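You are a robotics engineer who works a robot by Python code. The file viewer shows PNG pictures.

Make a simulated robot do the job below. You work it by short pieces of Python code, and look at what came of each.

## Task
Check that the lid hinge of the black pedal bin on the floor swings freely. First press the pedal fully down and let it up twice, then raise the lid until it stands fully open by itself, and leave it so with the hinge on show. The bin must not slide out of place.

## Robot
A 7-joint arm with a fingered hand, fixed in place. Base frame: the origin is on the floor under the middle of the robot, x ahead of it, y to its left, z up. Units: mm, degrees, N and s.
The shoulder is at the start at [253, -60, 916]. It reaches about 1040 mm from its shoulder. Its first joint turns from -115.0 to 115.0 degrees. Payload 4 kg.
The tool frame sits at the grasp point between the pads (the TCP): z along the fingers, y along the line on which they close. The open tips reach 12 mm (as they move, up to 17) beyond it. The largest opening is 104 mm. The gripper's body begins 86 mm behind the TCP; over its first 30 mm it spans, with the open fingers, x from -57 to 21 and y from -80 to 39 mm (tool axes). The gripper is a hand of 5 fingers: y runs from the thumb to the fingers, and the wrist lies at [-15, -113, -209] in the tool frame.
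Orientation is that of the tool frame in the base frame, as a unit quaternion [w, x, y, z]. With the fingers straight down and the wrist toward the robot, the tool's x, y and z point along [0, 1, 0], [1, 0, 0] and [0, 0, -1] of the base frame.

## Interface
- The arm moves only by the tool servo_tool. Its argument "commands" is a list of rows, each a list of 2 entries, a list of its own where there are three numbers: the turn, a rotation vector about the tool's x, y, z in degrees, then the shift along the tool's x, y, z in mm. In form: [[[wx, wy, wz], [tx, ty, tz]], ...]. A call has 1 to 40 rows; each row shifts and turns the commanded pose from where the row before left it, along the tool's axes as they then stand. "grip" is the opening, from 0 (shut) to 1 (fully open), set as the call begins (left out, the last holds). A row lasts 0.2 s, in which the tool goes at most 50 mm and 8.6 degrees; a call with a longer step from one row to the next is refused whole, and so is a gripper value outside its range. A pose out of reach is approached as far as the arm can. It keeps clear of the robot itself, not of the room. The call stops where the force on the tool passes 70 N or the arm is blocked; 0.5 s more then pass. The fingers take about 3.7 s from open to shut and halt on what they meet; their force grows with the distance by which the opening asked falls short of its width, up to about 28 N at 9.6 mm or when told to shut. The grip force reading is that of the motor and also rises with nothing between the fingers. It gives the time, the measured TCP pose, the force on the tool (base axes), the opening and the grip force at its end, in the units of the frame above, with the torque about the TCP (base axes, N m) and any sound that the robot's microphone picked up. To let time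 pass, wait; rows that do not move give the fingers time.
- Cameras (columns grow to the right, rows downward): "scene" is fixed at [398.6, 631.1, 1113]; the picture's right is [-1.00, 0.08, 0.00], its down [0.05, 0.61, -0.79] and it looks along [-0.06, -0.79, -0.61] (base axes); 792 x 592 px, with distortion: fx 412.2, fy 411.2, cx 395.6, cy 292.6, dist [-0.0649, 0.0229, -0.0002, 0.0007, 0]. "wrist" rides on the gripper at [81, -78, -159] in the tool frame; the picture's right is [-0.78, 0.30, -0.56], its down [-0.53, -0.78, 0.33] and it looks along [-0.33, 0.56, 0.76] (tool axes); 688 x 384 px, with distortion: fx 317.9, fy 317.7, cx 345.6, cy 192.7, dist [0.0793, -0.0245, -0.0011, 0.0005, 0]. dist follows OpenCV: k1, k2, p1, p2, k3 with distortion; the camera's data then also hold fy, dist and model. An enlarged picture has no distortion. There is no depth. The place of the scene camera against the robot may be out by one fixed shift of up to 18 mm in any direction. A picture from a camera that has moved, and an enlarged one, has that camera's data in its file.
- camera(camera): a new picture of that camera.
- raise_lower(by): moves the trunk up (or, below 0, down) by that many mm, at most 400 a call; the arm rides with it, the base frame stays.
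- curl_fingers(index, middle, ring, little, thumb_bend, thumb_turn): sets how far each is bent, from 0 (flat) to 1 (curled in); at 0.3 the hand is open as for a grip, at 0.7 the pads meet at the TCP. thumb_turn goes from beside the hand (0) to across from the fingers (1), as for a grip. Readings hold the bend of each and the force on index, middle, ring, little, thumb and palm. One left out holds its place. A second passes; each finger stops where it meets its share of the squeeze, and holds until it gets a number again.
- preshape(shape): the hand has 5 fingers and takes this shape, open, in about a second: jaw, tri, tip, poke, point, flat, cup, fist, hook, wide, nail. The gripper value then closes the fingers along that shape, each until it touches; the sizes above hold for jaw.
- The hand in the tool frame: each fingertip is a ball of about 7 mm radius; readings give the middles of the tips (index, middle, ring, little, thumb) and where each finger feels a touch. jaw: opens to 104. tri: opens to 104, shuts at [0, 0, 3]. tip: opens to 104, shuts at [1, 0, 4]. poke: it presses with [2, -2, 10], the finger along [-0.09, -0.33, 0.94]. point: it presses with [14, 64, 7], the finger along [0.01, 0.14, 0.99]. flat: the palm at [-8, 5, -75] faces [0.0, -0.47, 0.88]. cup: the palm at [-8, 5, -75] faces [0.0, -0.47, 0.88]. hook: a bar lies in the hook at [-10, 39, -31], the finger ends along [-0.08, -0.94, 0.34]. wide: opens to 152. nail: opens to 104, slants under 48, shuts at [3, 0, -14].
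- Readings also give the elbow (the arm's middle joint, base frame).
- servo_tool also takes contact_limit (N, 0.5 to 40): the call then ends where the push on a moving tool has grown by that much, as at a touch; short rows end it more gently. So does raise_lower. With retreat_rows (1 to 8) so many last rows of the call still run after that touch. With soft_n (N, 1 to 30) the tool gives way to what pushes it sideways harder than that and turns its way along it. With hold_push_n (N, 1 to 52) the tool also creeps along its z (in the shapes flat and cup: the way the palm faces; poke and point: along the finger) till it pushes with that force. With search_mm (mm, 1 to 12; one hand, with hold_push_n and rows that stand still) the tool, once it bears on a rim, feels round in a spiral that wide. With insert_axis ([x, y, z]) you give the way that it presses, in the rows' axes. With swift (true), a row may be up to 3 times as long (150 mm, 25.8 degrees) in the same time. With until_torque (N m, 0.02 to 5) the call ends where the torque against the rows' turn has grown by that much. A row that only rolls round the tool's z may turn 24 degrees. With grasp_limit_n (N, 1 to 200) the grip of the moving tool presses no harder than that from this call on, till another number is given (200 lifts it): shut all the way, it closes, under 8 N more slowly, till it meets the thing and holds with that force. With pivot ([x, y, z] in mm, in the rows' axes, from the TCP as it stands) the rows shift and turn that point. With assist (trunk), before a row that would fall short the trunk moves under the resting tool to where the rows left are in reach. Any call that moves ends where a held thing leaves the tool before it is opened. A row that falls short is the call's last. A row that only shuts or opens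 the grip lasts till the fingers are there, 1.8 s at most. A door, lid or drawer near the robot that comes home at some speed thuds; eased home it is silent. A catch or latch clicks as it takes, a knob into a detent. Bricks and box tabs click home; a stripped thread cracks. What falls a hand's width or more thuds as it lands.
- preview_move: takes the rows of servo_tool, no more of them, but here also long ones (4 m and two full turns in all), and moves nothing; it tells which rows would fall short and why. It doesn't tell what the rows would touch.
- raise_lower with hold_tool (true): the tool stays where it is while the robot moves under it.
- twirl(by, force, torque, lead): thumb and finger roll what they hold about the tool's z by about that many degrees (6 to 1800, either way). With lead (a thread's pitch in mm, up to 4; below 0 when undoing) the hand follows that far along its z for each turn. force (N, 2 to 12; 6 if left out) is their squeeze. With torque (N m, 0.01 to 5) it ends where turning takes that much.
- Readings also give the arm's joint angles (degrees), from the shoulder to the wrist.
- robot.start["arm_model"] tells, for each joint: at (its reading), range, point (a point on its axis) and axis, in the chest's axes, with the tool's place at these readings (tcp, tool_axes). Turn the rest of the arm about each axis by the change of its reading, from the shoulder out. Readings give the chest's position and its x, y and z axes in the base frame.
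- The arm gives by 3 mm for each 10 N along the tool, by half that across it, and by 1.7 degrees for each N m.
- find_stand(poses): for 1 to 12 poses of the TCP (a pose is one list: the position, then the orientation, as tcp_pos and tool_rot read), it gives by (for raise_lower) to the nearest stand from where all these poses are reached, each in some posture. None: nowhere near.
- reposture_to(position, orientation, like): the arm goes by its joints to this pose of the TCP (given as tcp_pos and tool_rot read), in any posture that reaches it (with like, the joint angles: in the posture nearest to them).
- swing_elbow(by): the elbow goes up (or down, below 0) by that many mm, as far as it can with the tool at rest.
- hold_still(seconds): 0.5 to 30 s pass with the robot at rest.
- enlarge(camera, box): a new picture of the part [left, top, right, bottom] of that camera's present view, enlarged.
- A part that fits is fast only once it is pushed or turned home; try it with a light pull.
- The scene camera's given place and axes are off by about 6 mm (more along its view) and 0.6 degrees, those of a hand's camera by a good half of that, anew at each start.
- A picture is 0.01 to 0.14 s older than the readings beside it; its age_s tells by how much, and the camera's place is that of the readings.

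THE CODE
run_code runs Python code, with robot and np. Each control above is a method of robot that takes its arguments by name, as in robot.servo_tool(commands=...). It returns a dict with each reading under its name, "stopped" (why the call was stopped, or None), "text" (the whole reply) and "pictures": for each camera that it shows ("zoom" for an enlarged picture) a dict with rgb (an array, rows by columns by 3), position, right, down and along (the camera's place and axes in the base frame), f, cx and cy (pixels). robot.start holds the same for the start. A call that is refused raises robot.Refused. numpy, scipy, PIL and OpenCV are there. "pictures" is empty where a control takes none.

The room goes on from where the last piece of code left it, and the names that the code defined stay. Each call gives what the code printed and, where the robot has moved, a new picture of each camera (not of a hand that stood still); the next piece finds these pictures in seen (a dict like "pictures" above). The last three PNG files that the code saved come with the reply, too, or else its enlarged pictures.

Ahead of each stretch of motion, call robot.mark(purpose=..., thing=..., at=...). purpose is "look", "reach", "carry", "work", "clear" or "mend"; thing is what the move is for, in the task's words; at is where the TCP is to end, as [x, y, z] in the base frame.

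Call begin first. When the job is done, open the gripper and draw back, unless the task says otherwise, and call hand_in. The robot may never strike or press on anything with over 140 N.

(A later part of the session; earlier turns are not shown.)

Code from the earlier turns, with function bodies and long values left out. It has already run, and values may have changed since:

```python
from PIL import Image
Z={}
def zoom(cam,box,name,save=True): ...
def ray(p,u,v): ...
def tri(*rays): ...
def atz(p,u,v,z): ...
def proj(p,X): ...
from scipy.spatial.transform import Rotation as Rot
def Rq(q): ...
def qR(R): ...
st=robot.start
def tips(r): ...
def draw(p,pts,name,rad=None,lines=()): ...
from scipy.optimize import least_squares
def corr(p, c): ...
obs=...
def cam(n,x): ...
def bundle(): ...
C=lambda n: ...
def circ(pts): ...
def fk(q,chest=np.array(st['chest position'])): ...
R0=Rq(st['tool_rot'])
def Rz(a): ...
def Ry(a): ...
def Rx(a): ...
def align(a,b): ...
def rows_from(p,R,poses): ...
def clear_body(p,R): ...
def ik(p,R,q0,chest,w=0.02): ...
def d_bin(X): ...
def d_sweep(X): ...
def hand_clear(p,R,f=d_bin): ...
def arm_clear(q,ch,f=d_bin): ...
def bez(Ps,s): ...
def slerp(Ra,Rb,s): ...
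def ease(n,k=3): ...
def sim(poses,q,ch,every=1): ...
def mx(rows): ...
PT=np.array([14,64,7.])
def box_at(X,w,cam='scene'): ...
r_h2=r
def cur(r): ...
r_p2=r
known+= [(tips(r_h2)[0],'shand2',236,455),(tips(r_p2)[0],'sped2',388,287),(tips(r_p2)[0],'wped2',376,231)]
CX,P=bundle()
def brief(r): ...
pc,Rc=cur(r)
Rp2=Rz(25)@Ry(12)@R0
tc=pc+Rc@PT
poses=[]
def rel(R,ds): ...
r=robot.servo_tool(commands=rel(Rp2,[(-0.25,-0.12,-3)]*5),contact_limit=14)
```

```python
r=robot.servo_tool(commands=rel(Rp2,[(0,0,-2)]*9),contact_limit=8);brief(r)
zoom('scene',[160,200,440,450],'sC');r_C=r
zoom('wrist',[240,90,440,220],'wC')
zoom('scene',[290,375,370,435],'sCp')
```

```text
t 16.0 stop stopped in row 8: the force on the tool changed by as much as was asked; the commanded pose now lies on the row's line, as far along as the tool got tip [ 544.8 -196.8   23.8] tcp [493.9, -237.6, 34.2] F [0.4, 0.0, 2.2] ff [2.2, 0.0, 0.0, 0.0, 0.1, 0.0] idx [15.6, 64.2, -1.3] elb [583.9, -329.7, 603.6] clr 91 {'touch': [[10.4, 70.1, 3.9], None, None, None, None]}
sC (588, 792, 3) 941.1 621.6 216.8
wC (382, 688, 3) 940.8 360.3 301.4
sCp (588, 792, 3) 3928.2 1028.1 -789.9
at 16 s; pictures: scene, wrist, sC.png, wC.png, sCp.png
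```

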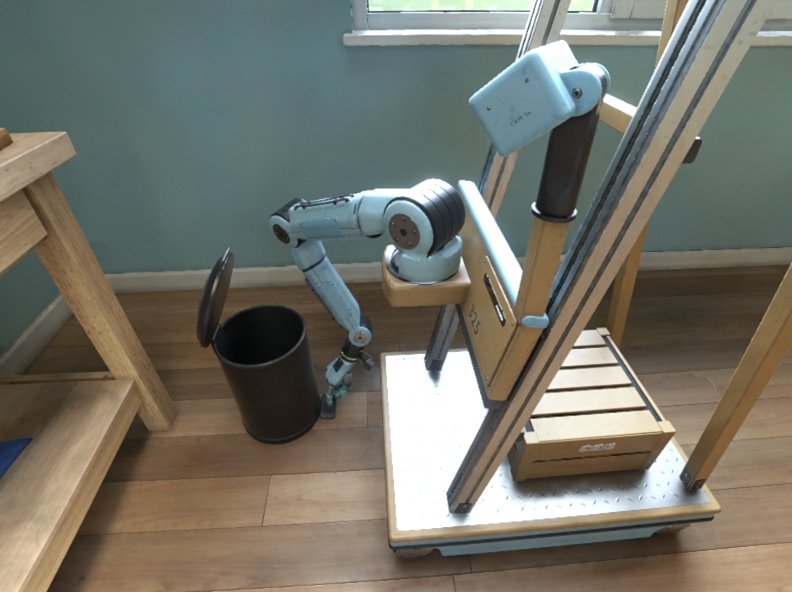

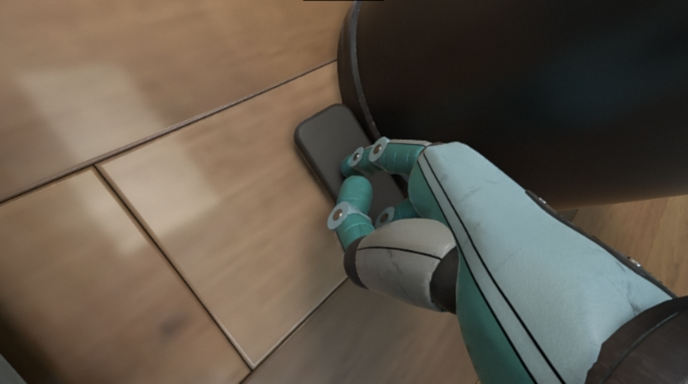

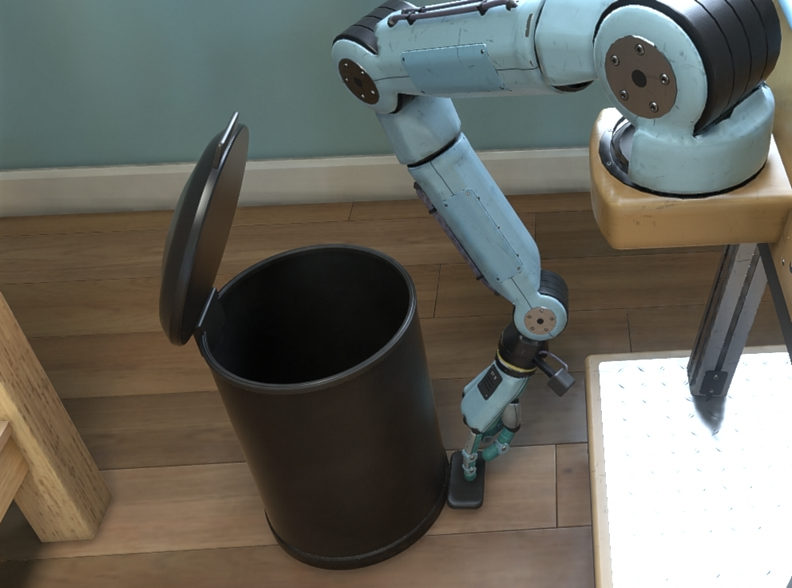

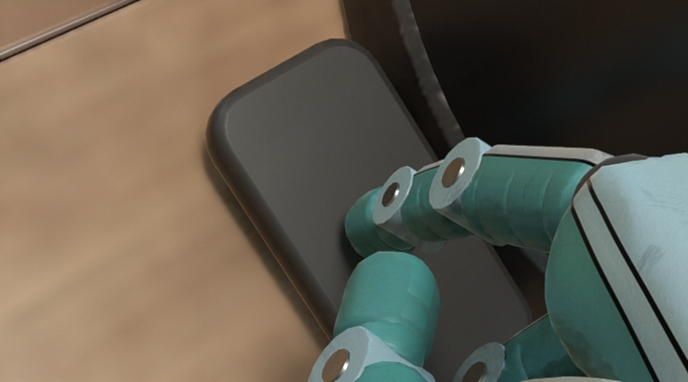

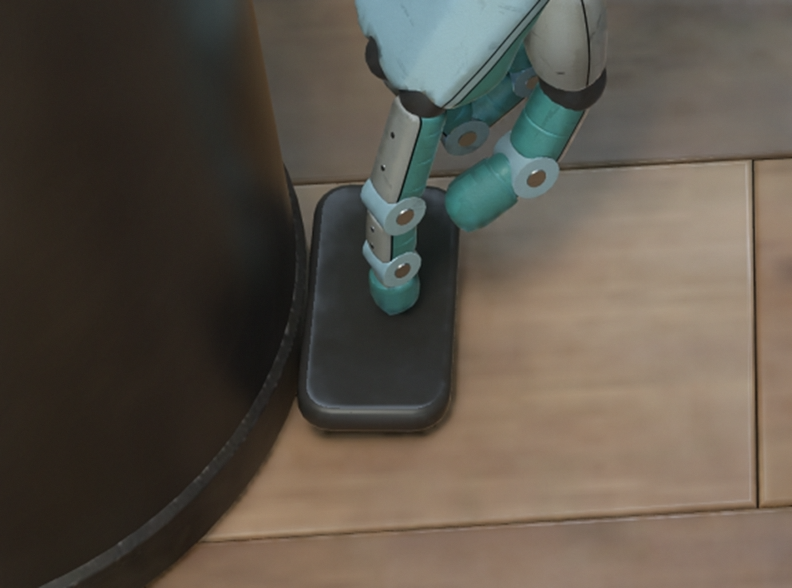

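```python
r=robot.servo_tool(commands=rel(Rp2,[(0,0,-2)]*3+[(0,0,-1),(0,0,0),(0,0,0)]));brief(r)
zoom('scene',[160,200,440,450],'sD');r_D=r
zoom('scene',[170,235,290,365],'sDl')
```

```text
t 17.3 stop None tip [ 542.8 -198.4   22.9] tcp [493.1, -237.4, 32.5] F [-1.9, -2.3, 18.2] ff [19.2, 0.0, 0.1, 0.0, 0.0, 0.0] idx [14.1, 62.3, -0.7] elb [578.7, -331.5, 601.2] clr 93 {'mean force': [-2.39, -2.33, 18.59], 'touch': [[9.4, 70.0, 5.6], None, None, None, None]}
sD (588, 792, 3) 941.1 621.6 216.8
sDl (588, 792, 3) 1820.9 1139.2 260.0
at 17 s; pictures: scene, wrist, sD.png, sDl.png
```

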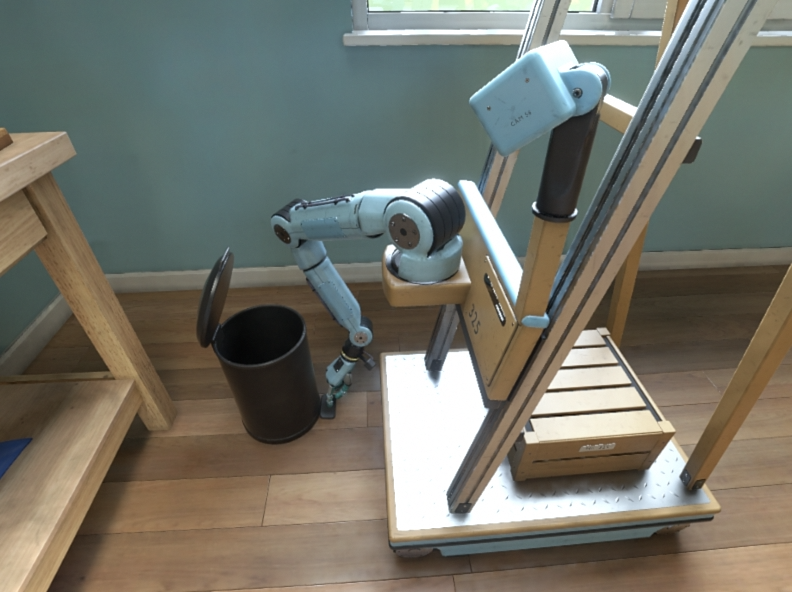

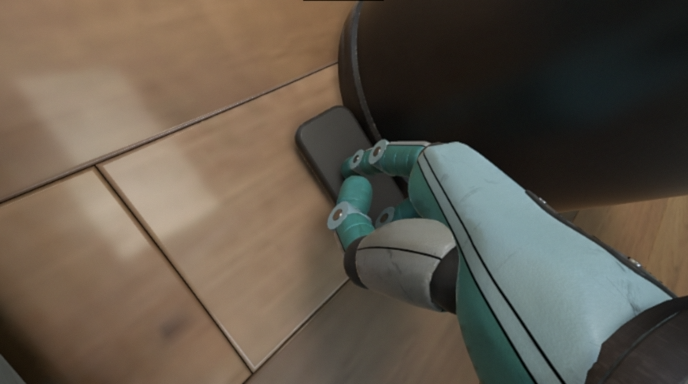

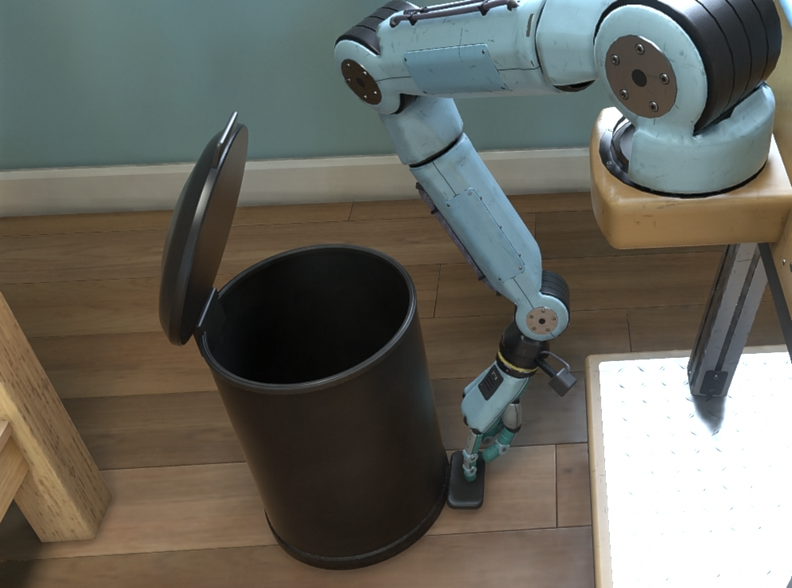

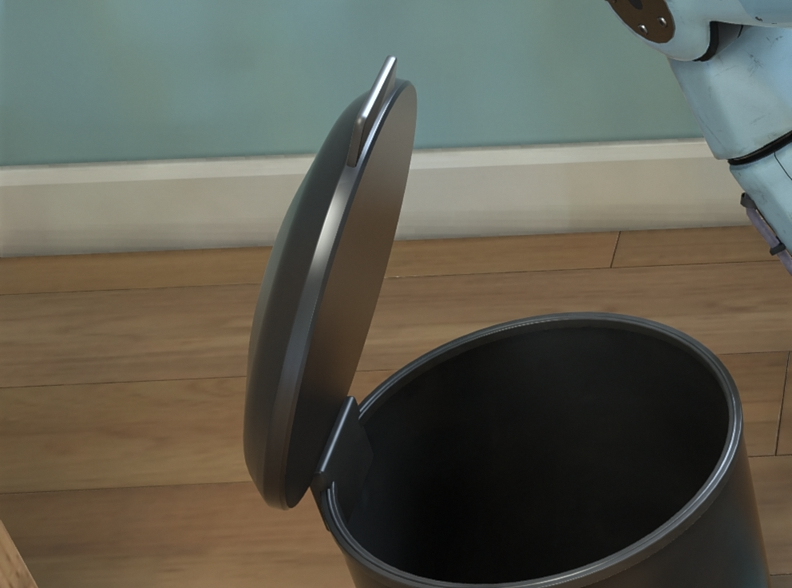

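```python
up=[4,4,4,4,3,3,2,2,2,2,4,4,4]
robot.mark(purpose='work',thing='pedal of the black pedal bin',at=[494,-238,69])
r=robot.servo_tool(commands=rel(Rp2,[(0,0,d) for d in up]+[(0,0,0)]*2));brief(r);print(r['text'])
zoom('scene',[190,280,390,460],'sE');r_E=r
zoom('scene',[270,300,350,360],'stabE')
zoom('scene',[290,370,370,430],'spedE')
```

```text
t 20.5 stop None tip [ 541.7 -199.    57.1] tcp [492.4, -237.8, 69.1] F [-0.4, -0.7, 0.3] ff [0.0, 0.0, 0.1, 0.0, 0.0, 0.0] idx [14.1, 62.3, -0.7] elb [596.6, -328.9, 638.5] clr 88 {'mean force': [-0.09, 0.19, 0.29]}
time: 20.5
tcp_pos: [492.4, -237.8, 69.1]
tool_rot: [-0.055, 0.533, 0.84, -0.086]
wrist_force: [-0.4, -0.7, 0.3]
mean force: [-0.09, 0.19, 0.29]
moment: [-0.03, 0.0, -0.02]
opening: 0.0
gripper_force: 0.1
shape: point
bend: [0.28, 1.0, 1.0, 1.0, 0.99, 0.88]
finger forces: [0.0, 0.0, 0.1, 0.0, 0.0, 0.0]
fingertips: [[14.1, 62.3, -0.7], [-10.9, -7.3, -57.5], [-25.8, -9.2, -62.8], [-37.6, -8.3, -66.2], [17.1, 31.8, -26.5]]
joint angles: [39.9, 99.5, -10.1, 110.8, -42.4, -52.1, -29.3]
elbow: [596.6, -328.9, 638.5]
joints allow a turn about the tool's z of: [90.0, -220.0]
trunk travel left (down, up): [-281.0, 629.0]
chest position: [285.9, -1.6, 745.5]
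chest axes: [[1.0, 0.0, -0.0011], [0.0, 1.0, 0.0008], [0.0011, -0.0008, 1.0]]
heard: thud
sE (588, 792, 3) 1309.4 739.9 40.6
stabE (588, 792, 3) 3989.9 1230.0 -72.2
spedE (588, 792, 3) 3933.7 1028.5 -742.3
at 21 s; pictures: scene, wrist, sE.png, stabE.png, spedE.png
```

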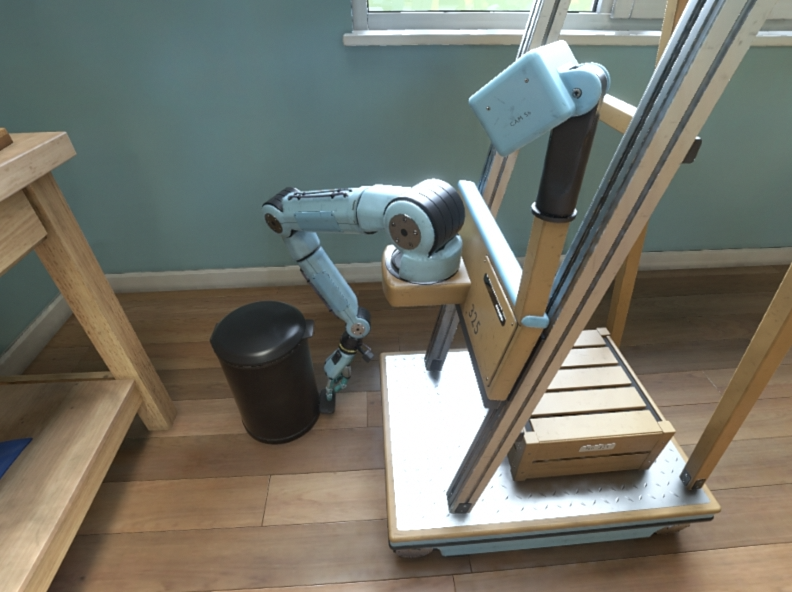

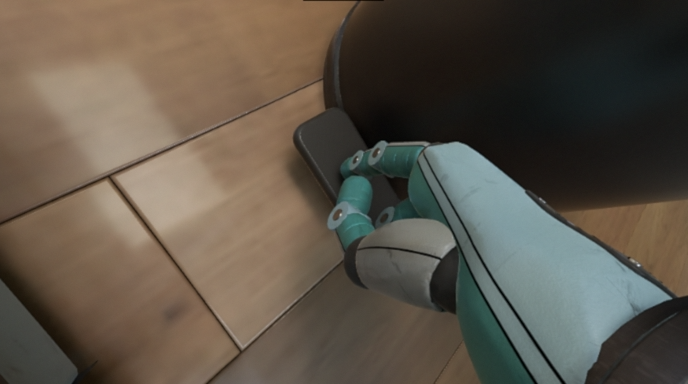

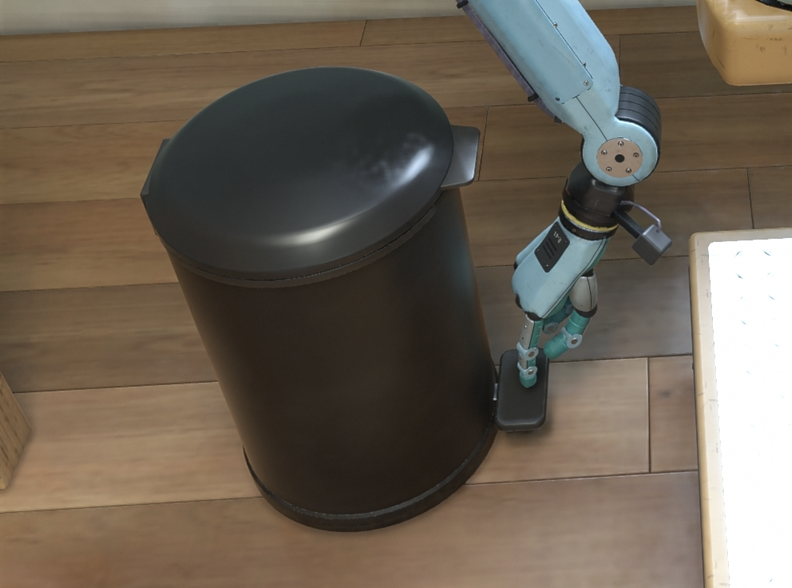

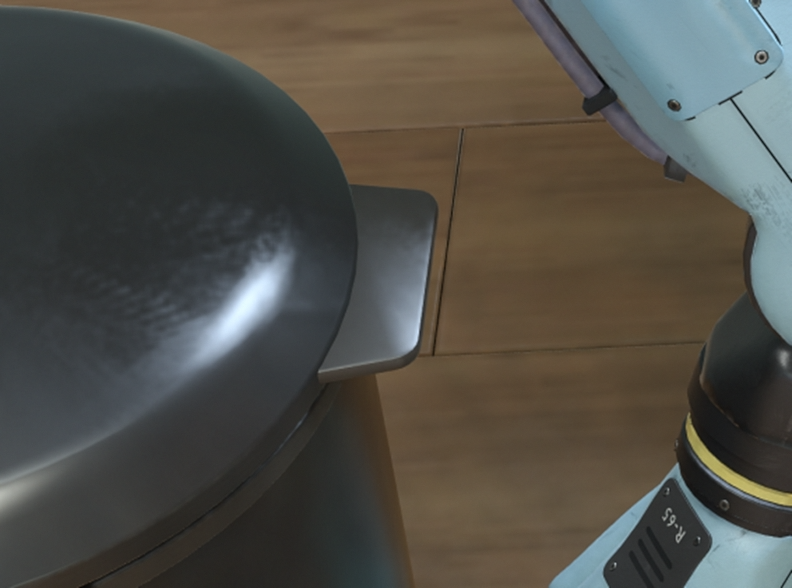

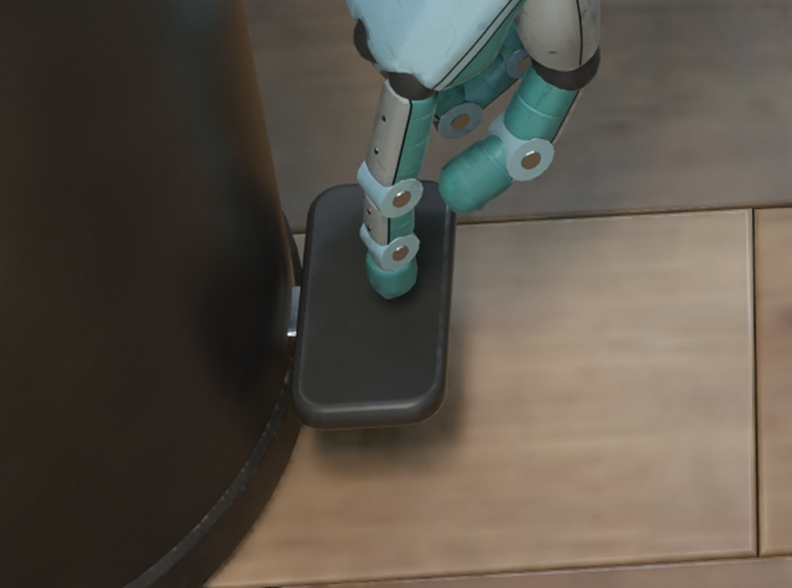

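```python
down=[4,4,4,4,3,3,3,3,2,2,2,2,2,2,2]
print(sum(down))
robot.mark(purpose='work',thing='pedal of the black pedal bin',at=[493,-238,32])
r=robot.servo_tool(commands=rel(Rp2,[(0,0,-d) for d in down]+[(0,0,0)]*2));brief(r);print(r.get('heard'))
zoom('scene',[160,200,440,450],'sF');r_F=r
zoom('scene',[190,310,250,360],'sFh')
zoom('scene',[200,238,260,288],'sFt')
```

```text
42
t 24.2 stop None tip [ 543.7 -199.6   22.6] tcp [492.9, -238.4, 33.1] F [-3.7, -3.1, 17.1] ff [17.5, 0.0, 0.0, 0.0, 0.0, 0.1] idx [13.5, 63.4, -0.4] elb [578.8, -333.1, 604.5] clr 93 {'mean force': [-3.73, -3.38, 17.28], 'touch': [[9.8, 69.0, 5.0], None, None, None, None]}
click
sF (588, 792, 3) 941.1 621.6 216.8
sFh (588, 792, 3) 4732.5 2440.6 -201.9
sFt (588, 792, 3) 4756.6 2331.1 641.5
at 24 s; pictures: scene, wrist, sF.png, sFh.png, sFt.png
```

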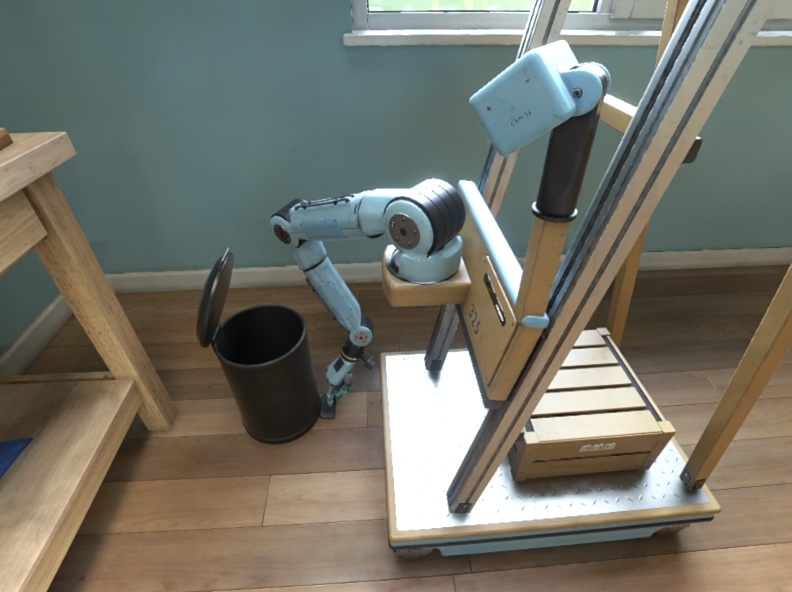

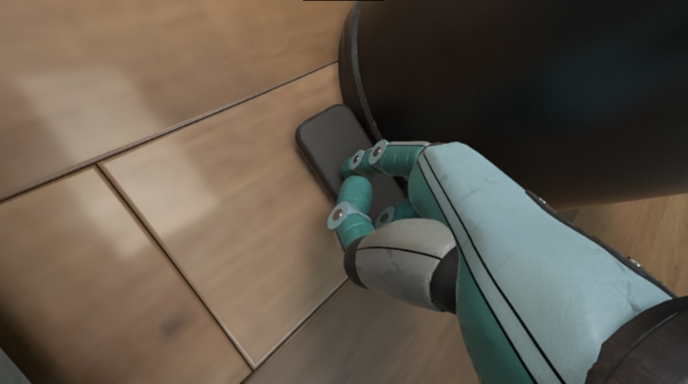

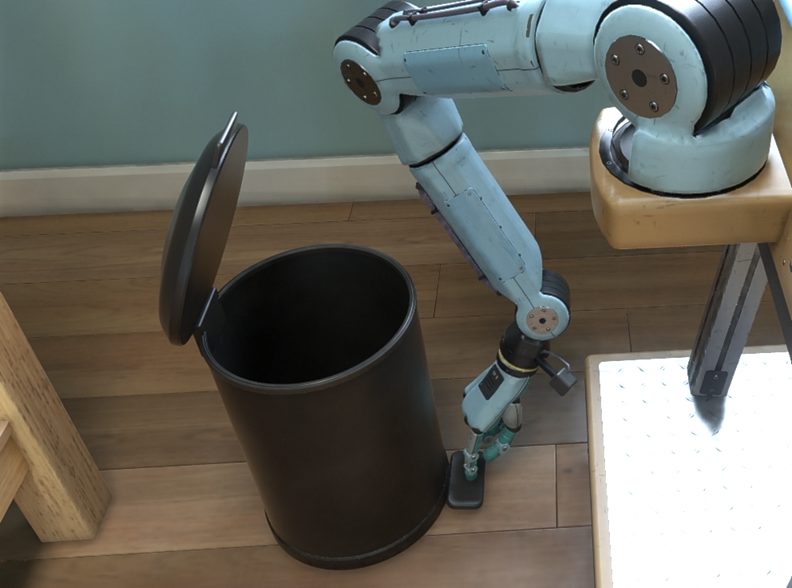

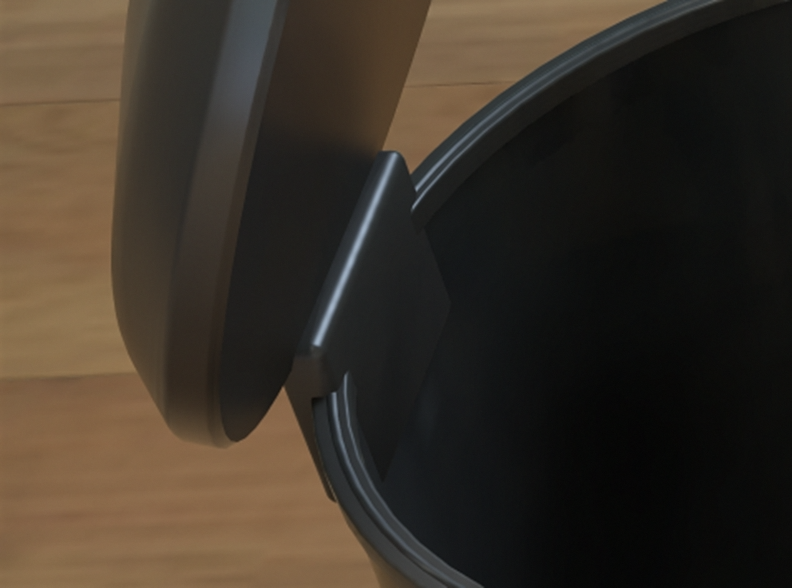

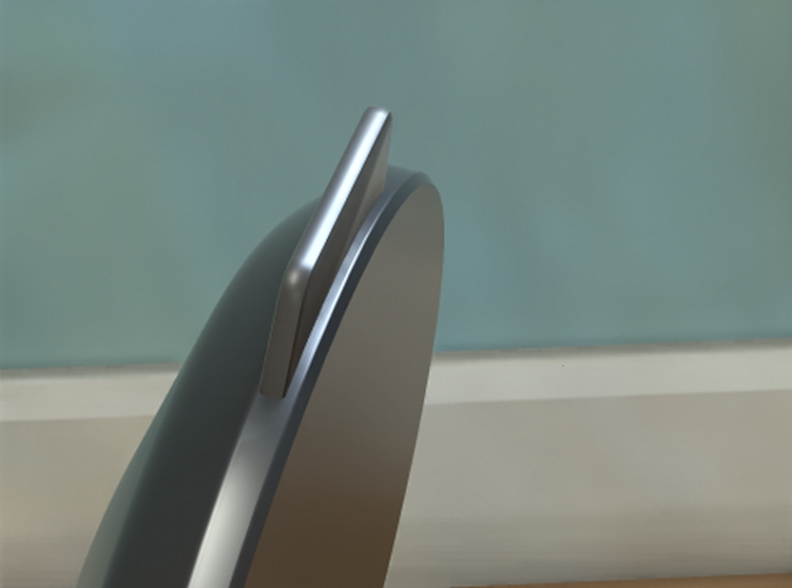

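```python
up=[4,4,3,3,2,2,2]+[1.5,1.5]+[1]*9+[2,4,4]
print(sum(up))
robot.mark(purpose='work',thing='pedal of the black pedal bin',at=[493,-238,69])
r=robot.servo_tool(commands=rel(Rp2,[(0,0,d) for d in up]+[(0,0,0)]));brief(r);print(r.get('heard'))
zoom('scene',[190,280,390,460],'sG')
def aty(p,u,v,y):
    o,d=ray(p,u,v);return o+d*(y-o[1])/d[1]
print('closed',[atz(C('stab'),u,v,356) for u,v in [(437,193),(418,357),(319,373),(352,185),(357,260)]])
print('closed mid edge',aty(C('stab'),428,275,-199))
print('open mid edge',aty(C('sFt'),337,186,-199),aty(C('sFt'),377,109,-234),aty(C('sFt'),297,268,-164),aty(C('sFt'),271,395,-160))
print('47',aty(C('sB'),341,159,-234))
print('block',aty(C('sFh'),316,347,-167),aty(C('sFh'),394,153,-233))
print('rim',circ([atz(C('sDl'),u,v,346) for u,v in [(362,405),(420,358),(500,323),(580,313),(660,326),(720,365),(743,420),(725,480),(660,540)]]))
Image.fromarray(Z['sB']['rgb'][130:400,150:450]).resize((900,810),Image.LANCZOS).save('crop.png')
```

```text
42.0
t 29.1 stop None tip [ 541.  -201.1   56.2] tcp [492.1, -238.5, 67.7] F [-1.0, -0.2, 0.3] ff [0.1, 0.0, 0.1, 0.1, 0.1, 0.0] idx [13.0, 61.3, -1.0] elb [593.8, -328.3, 640.7] clr 88 {}
thud
sG (588, 792, 3) 1309.4 739.9 40.6
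closed [array([ 556. , -232.5,  356. ]), array([ 555.4, -165.2,  356. ]), array([ 581.4, -160.8,  356. ]), array([ 580.5, -237.7,  356. ]), array([ 575.8, -205.7,  356. ])]
closed mid edge [ 555.7 -199.   355.1]
open mid edge [ 730.8 -199.   601.1] [ 732.5 -234.   597.9] [ 728.6 -164.   604.2] [ 739.3 -160.   577.8]
47 [ 635.4 -234.   533.6]
block [ 814.3 -167.   359.8] [ 814.7 -233.   359.4]
rim (array([ 699.3, -198.3]), np.float64(123.29630166886525), array([-1.4, -0. ,  2.3,  0.6, -1.3, -1.7,  0.4,  1.6, -0.4]))
at 29 s; pictures: scene, wrist, sG.png, crop.png
```

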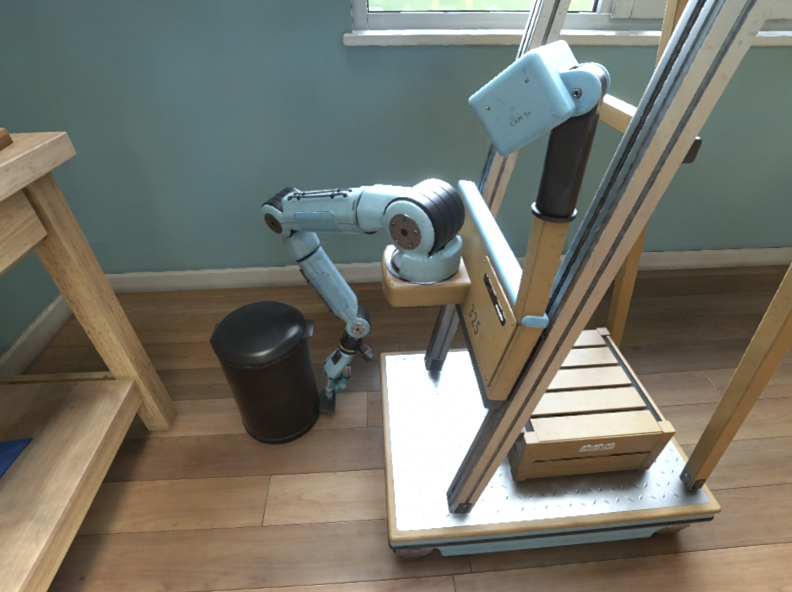

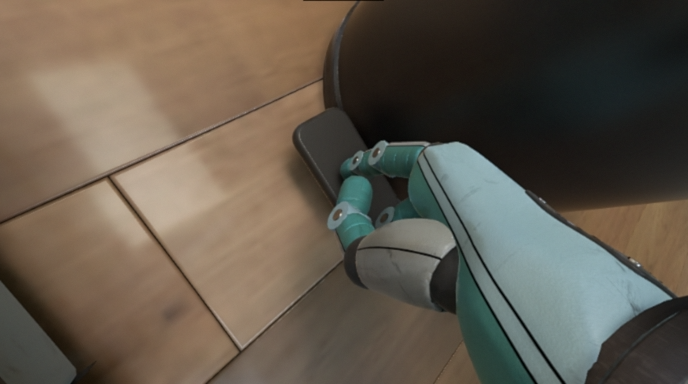

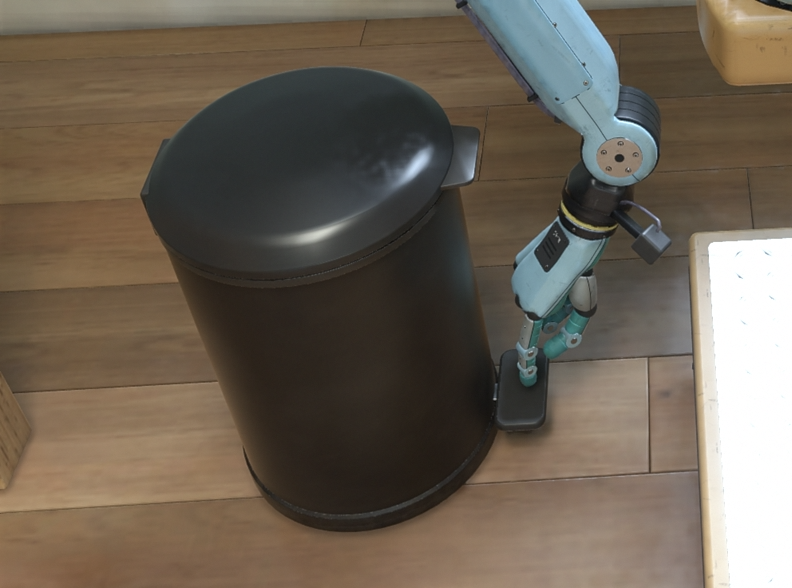

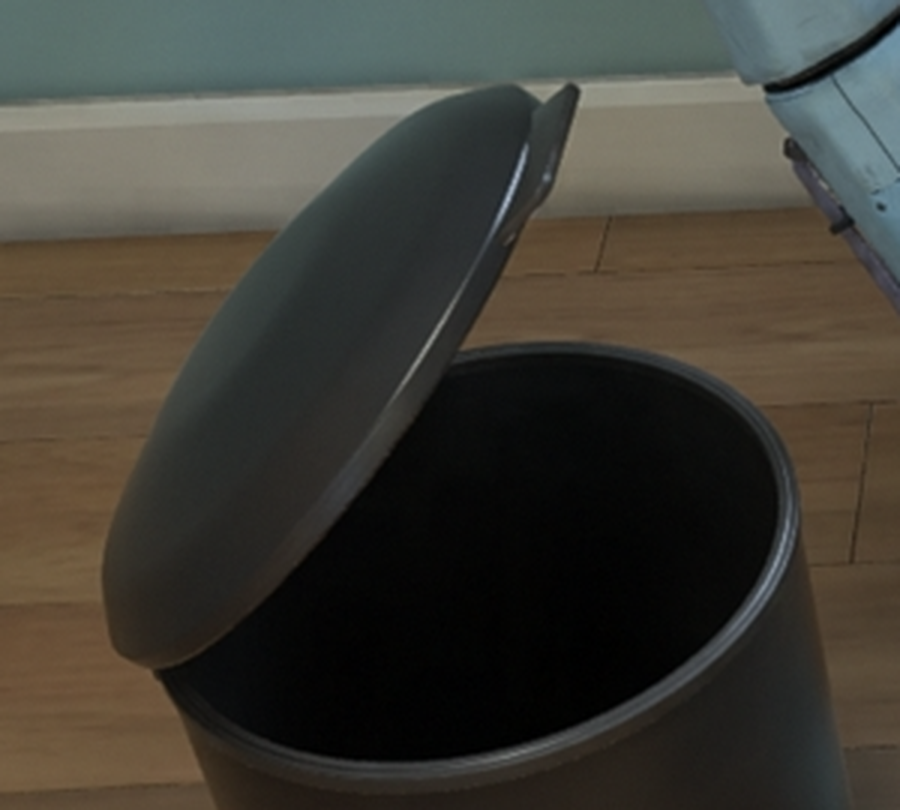

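```python
print(circ([(556,355),(634,536),(730.8,601.1)]))
HX,HZ=824.,350.;BC=np.array([699.5,-199.5]);BR=124
TC=np.array([13.3,62,-0.6])
hand=[(tuple(TC),8),((12,59,-14),9.5),((11,52,-38),10),((8,32,-78),14),((-10,31,-77),13),((-28,30,-78),13),((-46,26,-83),13),
      ((-10,25,-33),11),((-27,22,-35),11),((-43,20,-45),11),((-15,-10,-105),40),((-15,-55,-132),45),((-15,-113,-209),50),((81,-78,-159),28),((20,-15,-50),16),((17,32,-27),10)]
def d_bin(X):
    r_=np.linalg.norm(X[:2]-BC)-BR;h=X[2]-378
    d=np.hypot(max(r_,0),max(h,0)) if (r_>0 or h>0) else max(r_,h)
    t=np.maximum(np.maximum(np.array([556,-238,351.5])-X,X-np.array([582,-160,356])),0)
    return min(d,np.linalg.norm(t))
def d_lid(X,th):
    Y=Ry(-th)@(X-[HX,0,HZ])+[HX,0,HZ]
    r_=np.linalg.norm(Y[:2]-BC)-BR;h=max(Y[2]-378,348-Y[2])
    d=np.hypot(max(r_,0),max(h,0)) if (r_>0 or h>0) else max(r_,h)
    t=np.maximum(np.maximum(np.array([556,-238,351.5])-Y,Y-np.array([582,-160,356])),0)
    return min(d,np.linalg.norm(t))
def arc(th,X0): return Ry(th)@(np.array(X0,float)-[HX,0,HZ])+[HX,0,HZ]
fp=np.array([0.03,0.16,0.99]);fp/=np.linalg.norm(fp)
pc,Rc=cur(r);qc=np.array(r['joint angles']);ch=np.array(r['chest position'])
X0=np.array([564.5,-203,342.])
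out=[]
for az in (20,35,50,65):
  for be in (10,20):
    f=np.array([np.cos(np.radians(be))*np.cos(np.radians(az)),np.cos(np.radians(be))*np.sin(np.radians(az)),-np.sin(np.radians(be))])
    for roll in (-60,-30,0,30,60,90):
        R=Rot.from_rotvec(f*np.radians(roll)).as_matrix()@align(Rc@fp,f)@Rc
        q=qc
        for s in (0.25,0.5,0.75,1):
            Rs=slerp(Rc,R,s);q,e=ik((pc+Rc@TC)*(1-s)+X0*s-Rs@TC,Rs,q,ch)
        pts=fk(q,ch)[2]
        print(az,be,roll,'turn',round(np.degrees(Rot.from_matrix(Rc.T@R).magnitude())),q,round(e,1),'wr',pts[5],'elb',pts[3])
```

```text
(array([834.6, 342.3]), np.float64(278.88236775294246), array([ 0., -0., -0.]))
20 10 -60 turn 99 [  52.6   92.5  -18.7  106.3 -103.6 -109.5  -84.9] 0.0 wr [ 386.5 -411.3  340.7] elb [ 531.1 -403.9  690.1]
20 10 -30 turn 87 [  60.8   99.6  -12.1  101.6 -102.8 -112.9  -58.6] 0.0 wr [ 362.9 -378.   279.9] elb [ 478.8 -424.1  636.9]
20 10 0 turn 83 [  67.9  105.5   -7.   102.5  -98.8 -113.4  -34.5] 0.0 wr [ 335.2 -318.9  246.7] elb [ 430.3 -431.5  594.9]
20 10 30 turn 87 [  74.8  109.    -3.5  108.9  -93.1 -110.   -13.1] 0.0 wr [ 310.7 -249.9  249.9] elb [ 384.5 -436.   570.7]
20 10 60 turn 99 [  81.5  109.7   -1.3  119.3  -85.9 -103.4    5.8] 0.0 wr [ 296.  -189.6  288.7] elb [ 341.4 -442.6  566. ]
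20 10 90 turn 116 [ 87.3 107.2   0.9 131.4 -76.4 -94.   23.8] 0.0 wr [ 295.1 -154.   352.8] elb [ 304.  -453.8  583. ]
20 20 -60 turn 92 [  50.    87.7  -20.9  112.1 -100.3 -103.1  -80.9] 0.0 wr [ 389.9 -410.3  382.7] elb [ 547.1 -395.9  726.3]
20 20 -30 turn 78 [  59.    94.5  -14.6  108.5  -99.3 -106.6  -57.1] 0.0 wr [ 356.6 -380.7  324.5] elb [ 492.5 -425.8  674.5]
20 20 0 turn 73 [  66.9  100.2   -9.6  110.1  -95.  -107.2  -35.4] 0.0 wr [ 323.5 -323.7  292.5] elb [ 440.  -441.   632.7]
20 20 30 turn 78 [  74.4  103.8   -5.6  116.5  -88.7 -104.3  -16.3] 0.0 wr [ 299.4 -254.6  295.3] elb [ 389.8 -449.4  606.6]
20 20 60 turn 92 [ 81.5 105.   -2.2 126.4 -80.  -98.4   0.5] 0.0 wr [ 290.9 -191.8  332.2] elb [ 342.3 -456.   597.9]
20 20 90 turn 111 [ 88.1 103.6   2.1 137.9 -68.  -89.9  16. ] 0.0 wr [ 300.1 -152.3  393.1] elb [ 300.2 -463.5  608. ]
35 10 -60 turn 99 [  53.9   94.9  -14.5   95.3 -112.5 -110.   -63.7] 0.0 wr [ 432.1 -440.3  306.6] elb [ 523.7 -405.6  671.9]
35 10 -30 turn 87 [  60.4  101.1  -10.1   94.2 -108.3 -112.6  -37.6] 0.0 wr [ 393.9 -400.5  258.5] elb [ 480.7 -419.6  626. ]
35 10 0 turn 82 [  66.7  104.7   -7.1   99.3 -102.5 -110.6  -14.3] 0.0 wr [ 350.6 -343.3  243.6] elb [ 439.1 -430.3  600.8]
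35 10 30 turn 87 [  72.7  105.    -5.5  109.2  -95.9 -104.4    6.2] 0.0 wr [ 314. -284.  266.] elb [ 400.3 -443.2  598. ]
35 10 60 turn 99 [ 77.9 102.1  -4.4 121.6 -88.  -95.   25.1] 0.0 wr [ 293.7 -238.5  319.8] elb [ 367.  -458.8  618.3]
35 10 90 turn 116 [ 81.7  95.7  -2.2 133.9 -78.6 -82.3  44.9] 0.0 wr [ 295.2 -219.   390.4] elb [ 343.8 -474.7  664.7]
35 20 -60 turn 91 [  51.5   89.8  -17.2  101.7 -109.7 -103.3  -61.7] 0.0 wr [ 430.6 -442.   350.3] elb [ 539.6 -400.4  710. ]
35 20 -30 turn 77 [  58.9   95.6  -12.9  101.3 -105.6 -105.8  -37.8] 0.0 wr [ 385.7 -407.2  304. ] elb [ 493.5 -423.5  666.1]
35 20 0 turn 72 [  65.8   99.    -9.7  106.5  -99.5 -103.8  -16.6] 0.0 wr [ 340.3 -351.5  289.5] elb [ 448.2 -439.9  640.9]
35 20 30 turn 77 [ 72.3  99.6  -7.2 116.2 -92.  -97.9   1.9] 0.0 wr [ 306.5 -290.   310.5] elb [ 405.1 -454.5  636.5]
35 20 60 turn 91 [ 78.4  97.3  -4.4 128.2 -82.3 -88.7  18.7] 0.0 wr [ 293.5 -239.1  361.5] elb [ 365.7 -468.6  653.2]
35 20 90 turn 110 [ 83.5  91.7   0.4 139.9 -69.3 -75.8  35.6] 0.0 wr [ 304.7 -212.3  428.8] elb [ 333.1 -480.7  693.6]
50 10 -60 turn 98 [  52.6   98.1  -12.3   86.  -118.2 -113.3  -43.5] 0.0 wr [ 475.8 -454.4  278.3] elb [ 530.1 -395.   647.8]
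50 10 -30 turn 86 [  58.2  102.3   -9.9   88.8 -112.  -113.4  -17.8] 0.0 wr [ 422.  -416.6  246.2] elb [ 493.1 -409.5  617.5]
50 10 0 turn 82 [  63.7  103.    -8.8   97.4 -105.5 -108.3    4.7] 0.0 wr [ 366.5 -369.   250.6] elb [ 458.7 -426.2  612.9]
50 10 30 turn 86 [ 68.5 100.1  -8.5 109.7 -98.9 -99.4  24.8] 0.0 wr [ 324.2 -324.3  290.5] elb [ 430.3 -444.9  632.9]
50 10 60 turn 98 [ 71.7  94.   -8.1 122.7 -91.7 -87.5  45. ] 0.0 wr [ 306.5 -294.6  355.1] elb [ 411.7 -461.7  677.6]
50 10 90 turn 115 [ 72.9  84.6  -5.9 133.3 -85.  -72.3  68.8] 0.0 wr [ 318.2 -287.8  427.1] elb [ 406.2 -469.1  747. ]
50 20 -60 turn 91 [  50.5   92.7  -15.2   92.8 -116.1 -106.1  -43.2] 0.0 wr [ 471.9 -460.2  323.2] elb [ 545.1 -393.1  688.1]
50 20 -30 turn 77 [  56.9   96.6  -12.7   95.7 -110.1 -106.1  -19.5] 0.0 wr [ 414.5 -426.9  292.1] elb [ 505.4 -414.7  659. ]
50 20 0 turn 72 [  62.9   97.3  -11.   104.2 -103.2 -101.2    1.3] 0.0 wr [ 359.4 -378.8  295.9] elb [ 467.7 -434.4  654. ]
50 20 30 turn 77 [ 68.3  94.7  -9.6 116.  -95.4 -92.3  19.8] 0.0 wr [ 321.2 -328.9  333.5] elb [ 434.2 -452.9  672.5]
50 20 60 turn 91 [ 72.8  88.9  -7.1 128.8 -86.2 -79.6  38. ] 0.0 wr [ 310.3 -290.5  395. ] elb [ 406.1 -467.9  714.8]
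50 20 90 turn 110 [ 77.   80.1  -0.9 139.2 -75.4 -61.4  58.3] 0.0 wr [ 329.4 -273.9  463.7] elb [ 379.6 -474.7  780.2]
65 10 -60 turn 97 [  51.9  100.8   -9.3   78.6 -123.8 -115.   -23.3] 0.0 wr [ 514.1 -458.9  257.7] elb [ 532.2 -387.1  628.6]
65 10 -30 turn 85 [  54.8  102.7  -11.2   85.  -114.8 -114.     0.3] 0.0 wr [ 448.  -430.7  243.7] elb [ 512.  -396.4  614.8]
65 10 0 turn 81 [  59.3  100.5  -11.7   96.3 -108.5 -106.2   22.2] 0.0 wr [ 386.8 -397.7  266.9] elb [ 487.2 -417.6  631. ]
65 10 30 turn 85 [  62.3   94.9  -12.5  109.6 -102.7  -95.3   42.8] 0.0 wr [ 347.1 -368.6  321.2] elb [ 472.4 -436.   671.6]
65 10 60 turn 97 [ 63.   86.4 -12.7 121.8 -97.5 -81.8  65.4] 0.0 wr [ 339.5 -351.3  392. ] elb [ 470.6 -444.   734.4]
65 10 90 turn 115 [ 60.9  76.1 -11.4 129.7 -95.9 -66.9  94.5] 0.0 wr [ 366.  -350.3  460.3] elb [ 482.5 -432.7  810.5]
65 20 -60 turn 90 [  48.    95.5  -14.9   85.4 -120.5 -109.5  -26. ] 0.0 wr [ 510.5 -468.9  303.4] elb [ 557.6 -378.5  667.6]
65 20 -30 turn 76 [  53.6   97.   -13.8   91.6 -113.6 -106.5   -2.6] 0.0 wr [ 443.3 -443.1  289.5] elb [ 524.4 -401.6  656.6]
65 20 0 turn 71 [  58.5   94.9  -13.4  102.5 -106.7  -98.8   18. ] 0.0 wr [ 383.7 -406.6  311.2] elb [ 495.9 -423.3  671.9]
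65 20 30 turn 76 [ 62.3  89.5 -12.9 115.6 -99.6 -87.4  37.3] 0.0 wr [ 347.5 -369.1  362.6] elb [ 474.5 -440.7  711.5]
65 20 60 turn 90 [ 64.8  81.  -10.4 127.8 -92.5 -72.   58.3] 0.0 wr [ 344.4 -340.6  430.1] elb [ 459.4 -448.4  773.8]
65 20 90 turn 110 [ 67.8  70.6  -3.  135.8 -88.3 -50.8  85.4] 0.0 wr [ 375.4 -328.8  495.4] elb [ 438.9 -444.2  849.9]
at 29 s; pictures: none, as the robot has not moved
```

```python
edge=[('sFt',u,v) for u,v in [(427,183),(443,220),(440,280),(425,380),(405,490),(385,585),(400,207),(360,280),(320,375),(280,480),(247,585)]]+[('sFh',u,v) for u,v in [(430,5),(405,85),(385,145),(287,10),(260,130),(235,270),(221,400),(233,441),(262,425),(282,390)]]
def res(x):
    hx,hz,th,rho,zu,th2=x;H=np.array([hx,0,hz]);o=[]
    c=Ry(th)@(np.array([699.5,-199.3,zu])-H)+H;n=Ry(th)@[0,0,1]
    for nm,u,v in edge:
        a=np.linspace(0,2*np.pi,3000);pts=c+(Ry(th)@np.array([rho*np.cos(a),rho*np.sin(a),0*a])).T
        uv=proj(C(nm),pts);i=np.argmin(np.linalg.norm(uv-[u,v],axis=1));t=uv[(i+1)%2999]-uv[i-2];t/=np.linalg.norm(t)
        d=np.array([u,v])-uv[i];o.append((t[0]*d[1]-t[1]*d[0])/4)
    o+=list((proj(C('sFt'),Ry(th)@(np.array([555.7,-199,354])-H)+H)[0]-[337,186])/4)
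    o+=list((proj(C('sB'),Ry(th2)@(np.array([556,-234,354])-H)+H)[0]-[340.5,158])/1)
    o+=[(zu-348)/1.5,(rho-122)/2]
    return np.array(o)
s=least_squares(res,[824,350,70,122,348,44],diff_step=1e-3);print(s.x,s.fun)
HX,HZ=s.x[:2]
def Rlid(az,be,roll):
    f=np.array([np.cos(np.radians(be))*np.cos(np.radians(az)),np.cos(np.radians(be))*np.sin(np.radians(az)),-np.sin(np.radians(be))])
    return Rot.from_rotvec(f*np.radians(roll)).as_matrix()@align(Rc@fp,f)@Rc
RL=Rlid(60,10,45)
Xpre=np.array([548,-205,326.])
path2=[]
for s_ in ease(16,2):
    R=slerp(Rc,RL,np.clip((s_-0.05)/0.92,0,1))
    path2.append((bez([pc+Rc@TC,(528,-205,160),(515,-215,270),Xpre],s_)-R@TC,R))
PT=TC
q=sim(path2,qc,ch)
rows2=rows_from(pc,Rc,path2);print(mx(rows2))
X0=np.array([565,-197,341.])
arcp=[(arc(th,X0)-RL@TC,RL) for th in range(0,121,10)]
sim(arcp,q,ch)
for th,(p,R) in zip(range(0,121,10),arcp):print(th,[round(d_lid(p+R@np.array(c),th)-rr) for c,rr in hand])
print(robot.preview_move(commands=rows_from(pc,Rc,path2+arcp))['text'])
```

```text
[824.2 348.7  68.5 122.6 347.   43.6] [-0.4 -0.3 -0.   0.3 -0.1 -0.5 -0.   0.1  0.2 -0.1  0.3 -0.  -0.1 -0.2
 -0.6 -0.3  0.2 -0.2  0.5 -0.1  0.3 -0.   0.5  1.4 -2.1 -0.6  0.3]
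0 [ 540.5 -200.9   63.1] [ 40.5  98.9 -10.  111.6 -42.8 -51.8 -29.8] 0.0 elb [ 594.4 -334.5  642.4] (25, 5) 100
1 [ 538.6 -201.6   78.1] [ 42.8  97.1  -9.7 113.1 -45.7 -51.4 -28.7] 0.0 elb [ 585.7 -348.3  654.9] (27, 1) 112
2 [ 535.9 -202.7  100.6] [ 48.2  95.1  -9.3 113.6 -55.  -50.2 -21.8] 0.0 elb [ 559.6 -377.3  669.8] (30, 1) 140
3 [ 533.3 -203.9  122.9] [ 52.7  93.4  -9.1 113.8 -64.3 -50.  -13.8] 0.0 elb [ 534.8 -399.8  681.8] (33, 1) 165
4 [ 531.1 -205.1  145.1] [ 56.4  92.2  -9.2 113.6 -72.9 -51.   -5.3] 0.0 elb [ 513.1 -416.2  691. ] (36, 1) 186
5 [ 529.3 -206.3  166.9] [ 59.4  91.3  -9.5 113.3 -80.5 -53.3   3.1] 0.0 elb [ 494.6 -428.4  697.3] (38, 0) 205
6 [ 528.  -207.3  188.2] [ 62.   90.8  -9.8 112.9 -86.9 -56.2  10.8] 0.0 elb [ 477.8 -437.9  701.1] (40, 0) 222
7 [ 527.3 -208.2  209. ] [ 64.4  90.6 -10.  112.5 -92.1 -59.6  17.7] 0.0 elb [ 461.9 -445.8  702.8] (40, 0) 237
8 [ 527.3 -208.8  228.9] [ 66.7  90.6  -9.9 112.1 -96.4 -63.   24. ] 0.0 elb [ 446.3 -452.6  702.8] (40, 0) 249
9 [ 528.2 -209.2  248.1] [ 68.9  90.8  -9.6 111.9 -99.8 -66.4  29.6] 0.0 elb [ 431.  -458.4  701. ] (40, 0) 259
10 [ 529.9 -209.3  266.2] [  71.1   91.3   -9.   111.8 -102.5  -69.7   34.7] 0.0 elb [ 416.1 -463.2  697.8] (38, 0) 266
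11 [ 532.7 -208.9  283.1] [  73.2   91.9   -8.2  111.9 -104.4  -72.7   39.4] 0.0 elb [ 401.8 -467.   692.9] (35, 0) 270
12 [ 536.5 -208.1  298.9] [  75.1   92.7   -7.2  112.2 -105.7  -75.5   43.7] 0.0 elb [ 388.3 -469.7  686.6] (31, 0) 271
13 [ 541.6 -206.8  313.2] [  77.    93.8   -6.   112.6 -106.4  -78.1   47.7] 0.0 elb [ 375.8 -471.4  678.6] (26, 0) 270
14 [ 545.7 -205.7  321.9] [  78.    94.4   -5.1  113.2 -106.5  -79.3   49.8] 0.0 elb [ 368.5 -472.3  674.3] (22, 0) 268
15 [ 548. -205.  326.] [  78.2   93.8   -4.6  113.8 -106.5  -78.7   49.8] 0.0 elb [ 367.8 -473.1  678.3] (19, 1) 266
(np.float64(7.050891279932454), np.float64(18.48410703875503))
0 [ 565. -197.  341.] [  77.3   92.    -2.7  116.7 -104.9  -77.2   49.2] 0.0 elb [ 376.2 -473.3  691.5] (0, 1) 246
1 [ 567.6 -197.   386.1] [  77.2   86.1   -2.5  123.1 -104.8  -76.8   48.8] 0.0 elb [ 377.7 -476.4  735.5] (6, 0) 245
2 [ 578.  -197.   430.1] [  76.5   79.9   -1.5  128.7 -104.   -76.3   49.6] 0.0 elb [ 382.8 -473.9  781.2] (27, 9) 245
3 [ 595.9 -197.   471.6] [  75.3   73.7    0.3  133.2 -102.3  -75.9   51.5] 0.0 elb [ 391.5 -465.2  827. ] (50, 9) 246
4 [ 620.7 -197.   509.4] [ 73.3  67.7   2.8 136.3 -99.4 -75.7  54.5] 0.0 elb [ 403.5 -450.5  870.7] (76, 9) 249
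5 [ 651.7 -197.   542.3] [ 70.7  62.1   5.7 137.9 -95.6 -75.5  58.5] 0.0 elb [ 418.4 -430.7  909.9] (107, 9) 252
6 [ 687.9 -197.   569.3] [ 67.5  57.4   8.6 137.8 -91.1 -75.2  63.1] 0.0 elb [ 435.4 -408.   941.8] (134, 9) 252
7 [ 728.3 -197.   589.7] [ 63.7  54.   11.1 136.  -86.5 -74.6  67.9] 0.0 elb [ 454.1 -385.2  964.3] (155, 9) 249
8 [ 771.6 -197.   602.6] [ 59.5  52.1  12.7 132.6 -82.2 -73.8  72.6] 0.0 elb [ 474.5 -364.8  976.5] (168, 9) 246
9 [ 816.4 -197.   607.9] [ 55.1  51.8  13.5 128.  -78.5 -72.6  76.8] 0.0 elb [ 496.9 -348.1  978.4] (173, 9) 241
10 [ 861.6 -197.   605.3] [ 50.7  53.   13.6 122.3 -75.5 -71.3  80.4] 0.0 elb [ 521.3 -334.9  970.7] (170, 9) 234
11 [ 905.6 -197.   594.9] [ 46.6  55.5  13.1 115.8 -73.3 -70.   83.7] 0.0 elb [ 546.9 -324.3  954.4] (163, 9) 222
12 [ 947.1 -197.   577.1] [ 42.7  59.2  12.3 108.6 -71.7 -68.9  86.5] 0.0 elb [ 572.7 -315.1  930.4] (147, 11) 204
0 [2, 0, 4, 36, 43, 53, 70, 36, 50, 64, 64, 110, 197, 169, 64, 19]
10 [2, 1, 7, 38, 45, 56, 72, 38, 52, 66, 66, 112, 199, 171, 66, 21]
20 [2, 2, 9, 40, 47, 58, 74, 41, 54, 68, 68, 114, 201, 173, 69, 23]
30 [2, 4, 12, 43, 49, 60, 76, 43, 56, 70, 70, 116, 203, 175, 71, 26]
40 [2, 5, 14, 45, 51, 62, 78, 45, 58, 72, 73, 118, 206, 177, 73, 28]
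50 [2, 6, 16, 47, 53, 63, 76, 47, 58, 70, 75, 121, 208, 179, 76, 30]
60 [2, 7, 18, 49, 55, 63, 72, 48, 56, 67, 77, 123, 210, 182, 78, 32]
70 [2, 8, 20, 51, 57, 59, 68, 46, 54, 63, 79, 125, 212, 184, 80, 34]
80 [3, 8, 22, 53, 55, 55, 62, 44, 50, 58, 77, 124, 209, 186, 82, 36]
90 [3, 8, 23, 55, 51, 50, 56, 42, 45, 50, 72, 119, 203, 188, 83, 38]
100 [2, 9, 23, 53, 47, 45, 47, 38, 38, 41, 67, 113, 193, 190, 81, 36]
110 [2, 8, 22, 49, 43, 38, 37, 32, 30, 30, 60, 104, 181, 190, 78, 35]
120 [2, 7, 20, 45, 38, 30, 26, 26, 21, 18, 51, 91, 163, 185, 73, 33]
every row is in reach
fingertips at the last pose, as now bent (base frame): [[947.0, -195.0, 578.0], [862.0, -231.0, 562.0], [858.0, -238.0, 548.0], [858.0, -245.0, 537.0], [908.0, -209.0, 585.0]]
at 29 s; pictures: scene, wrist
```

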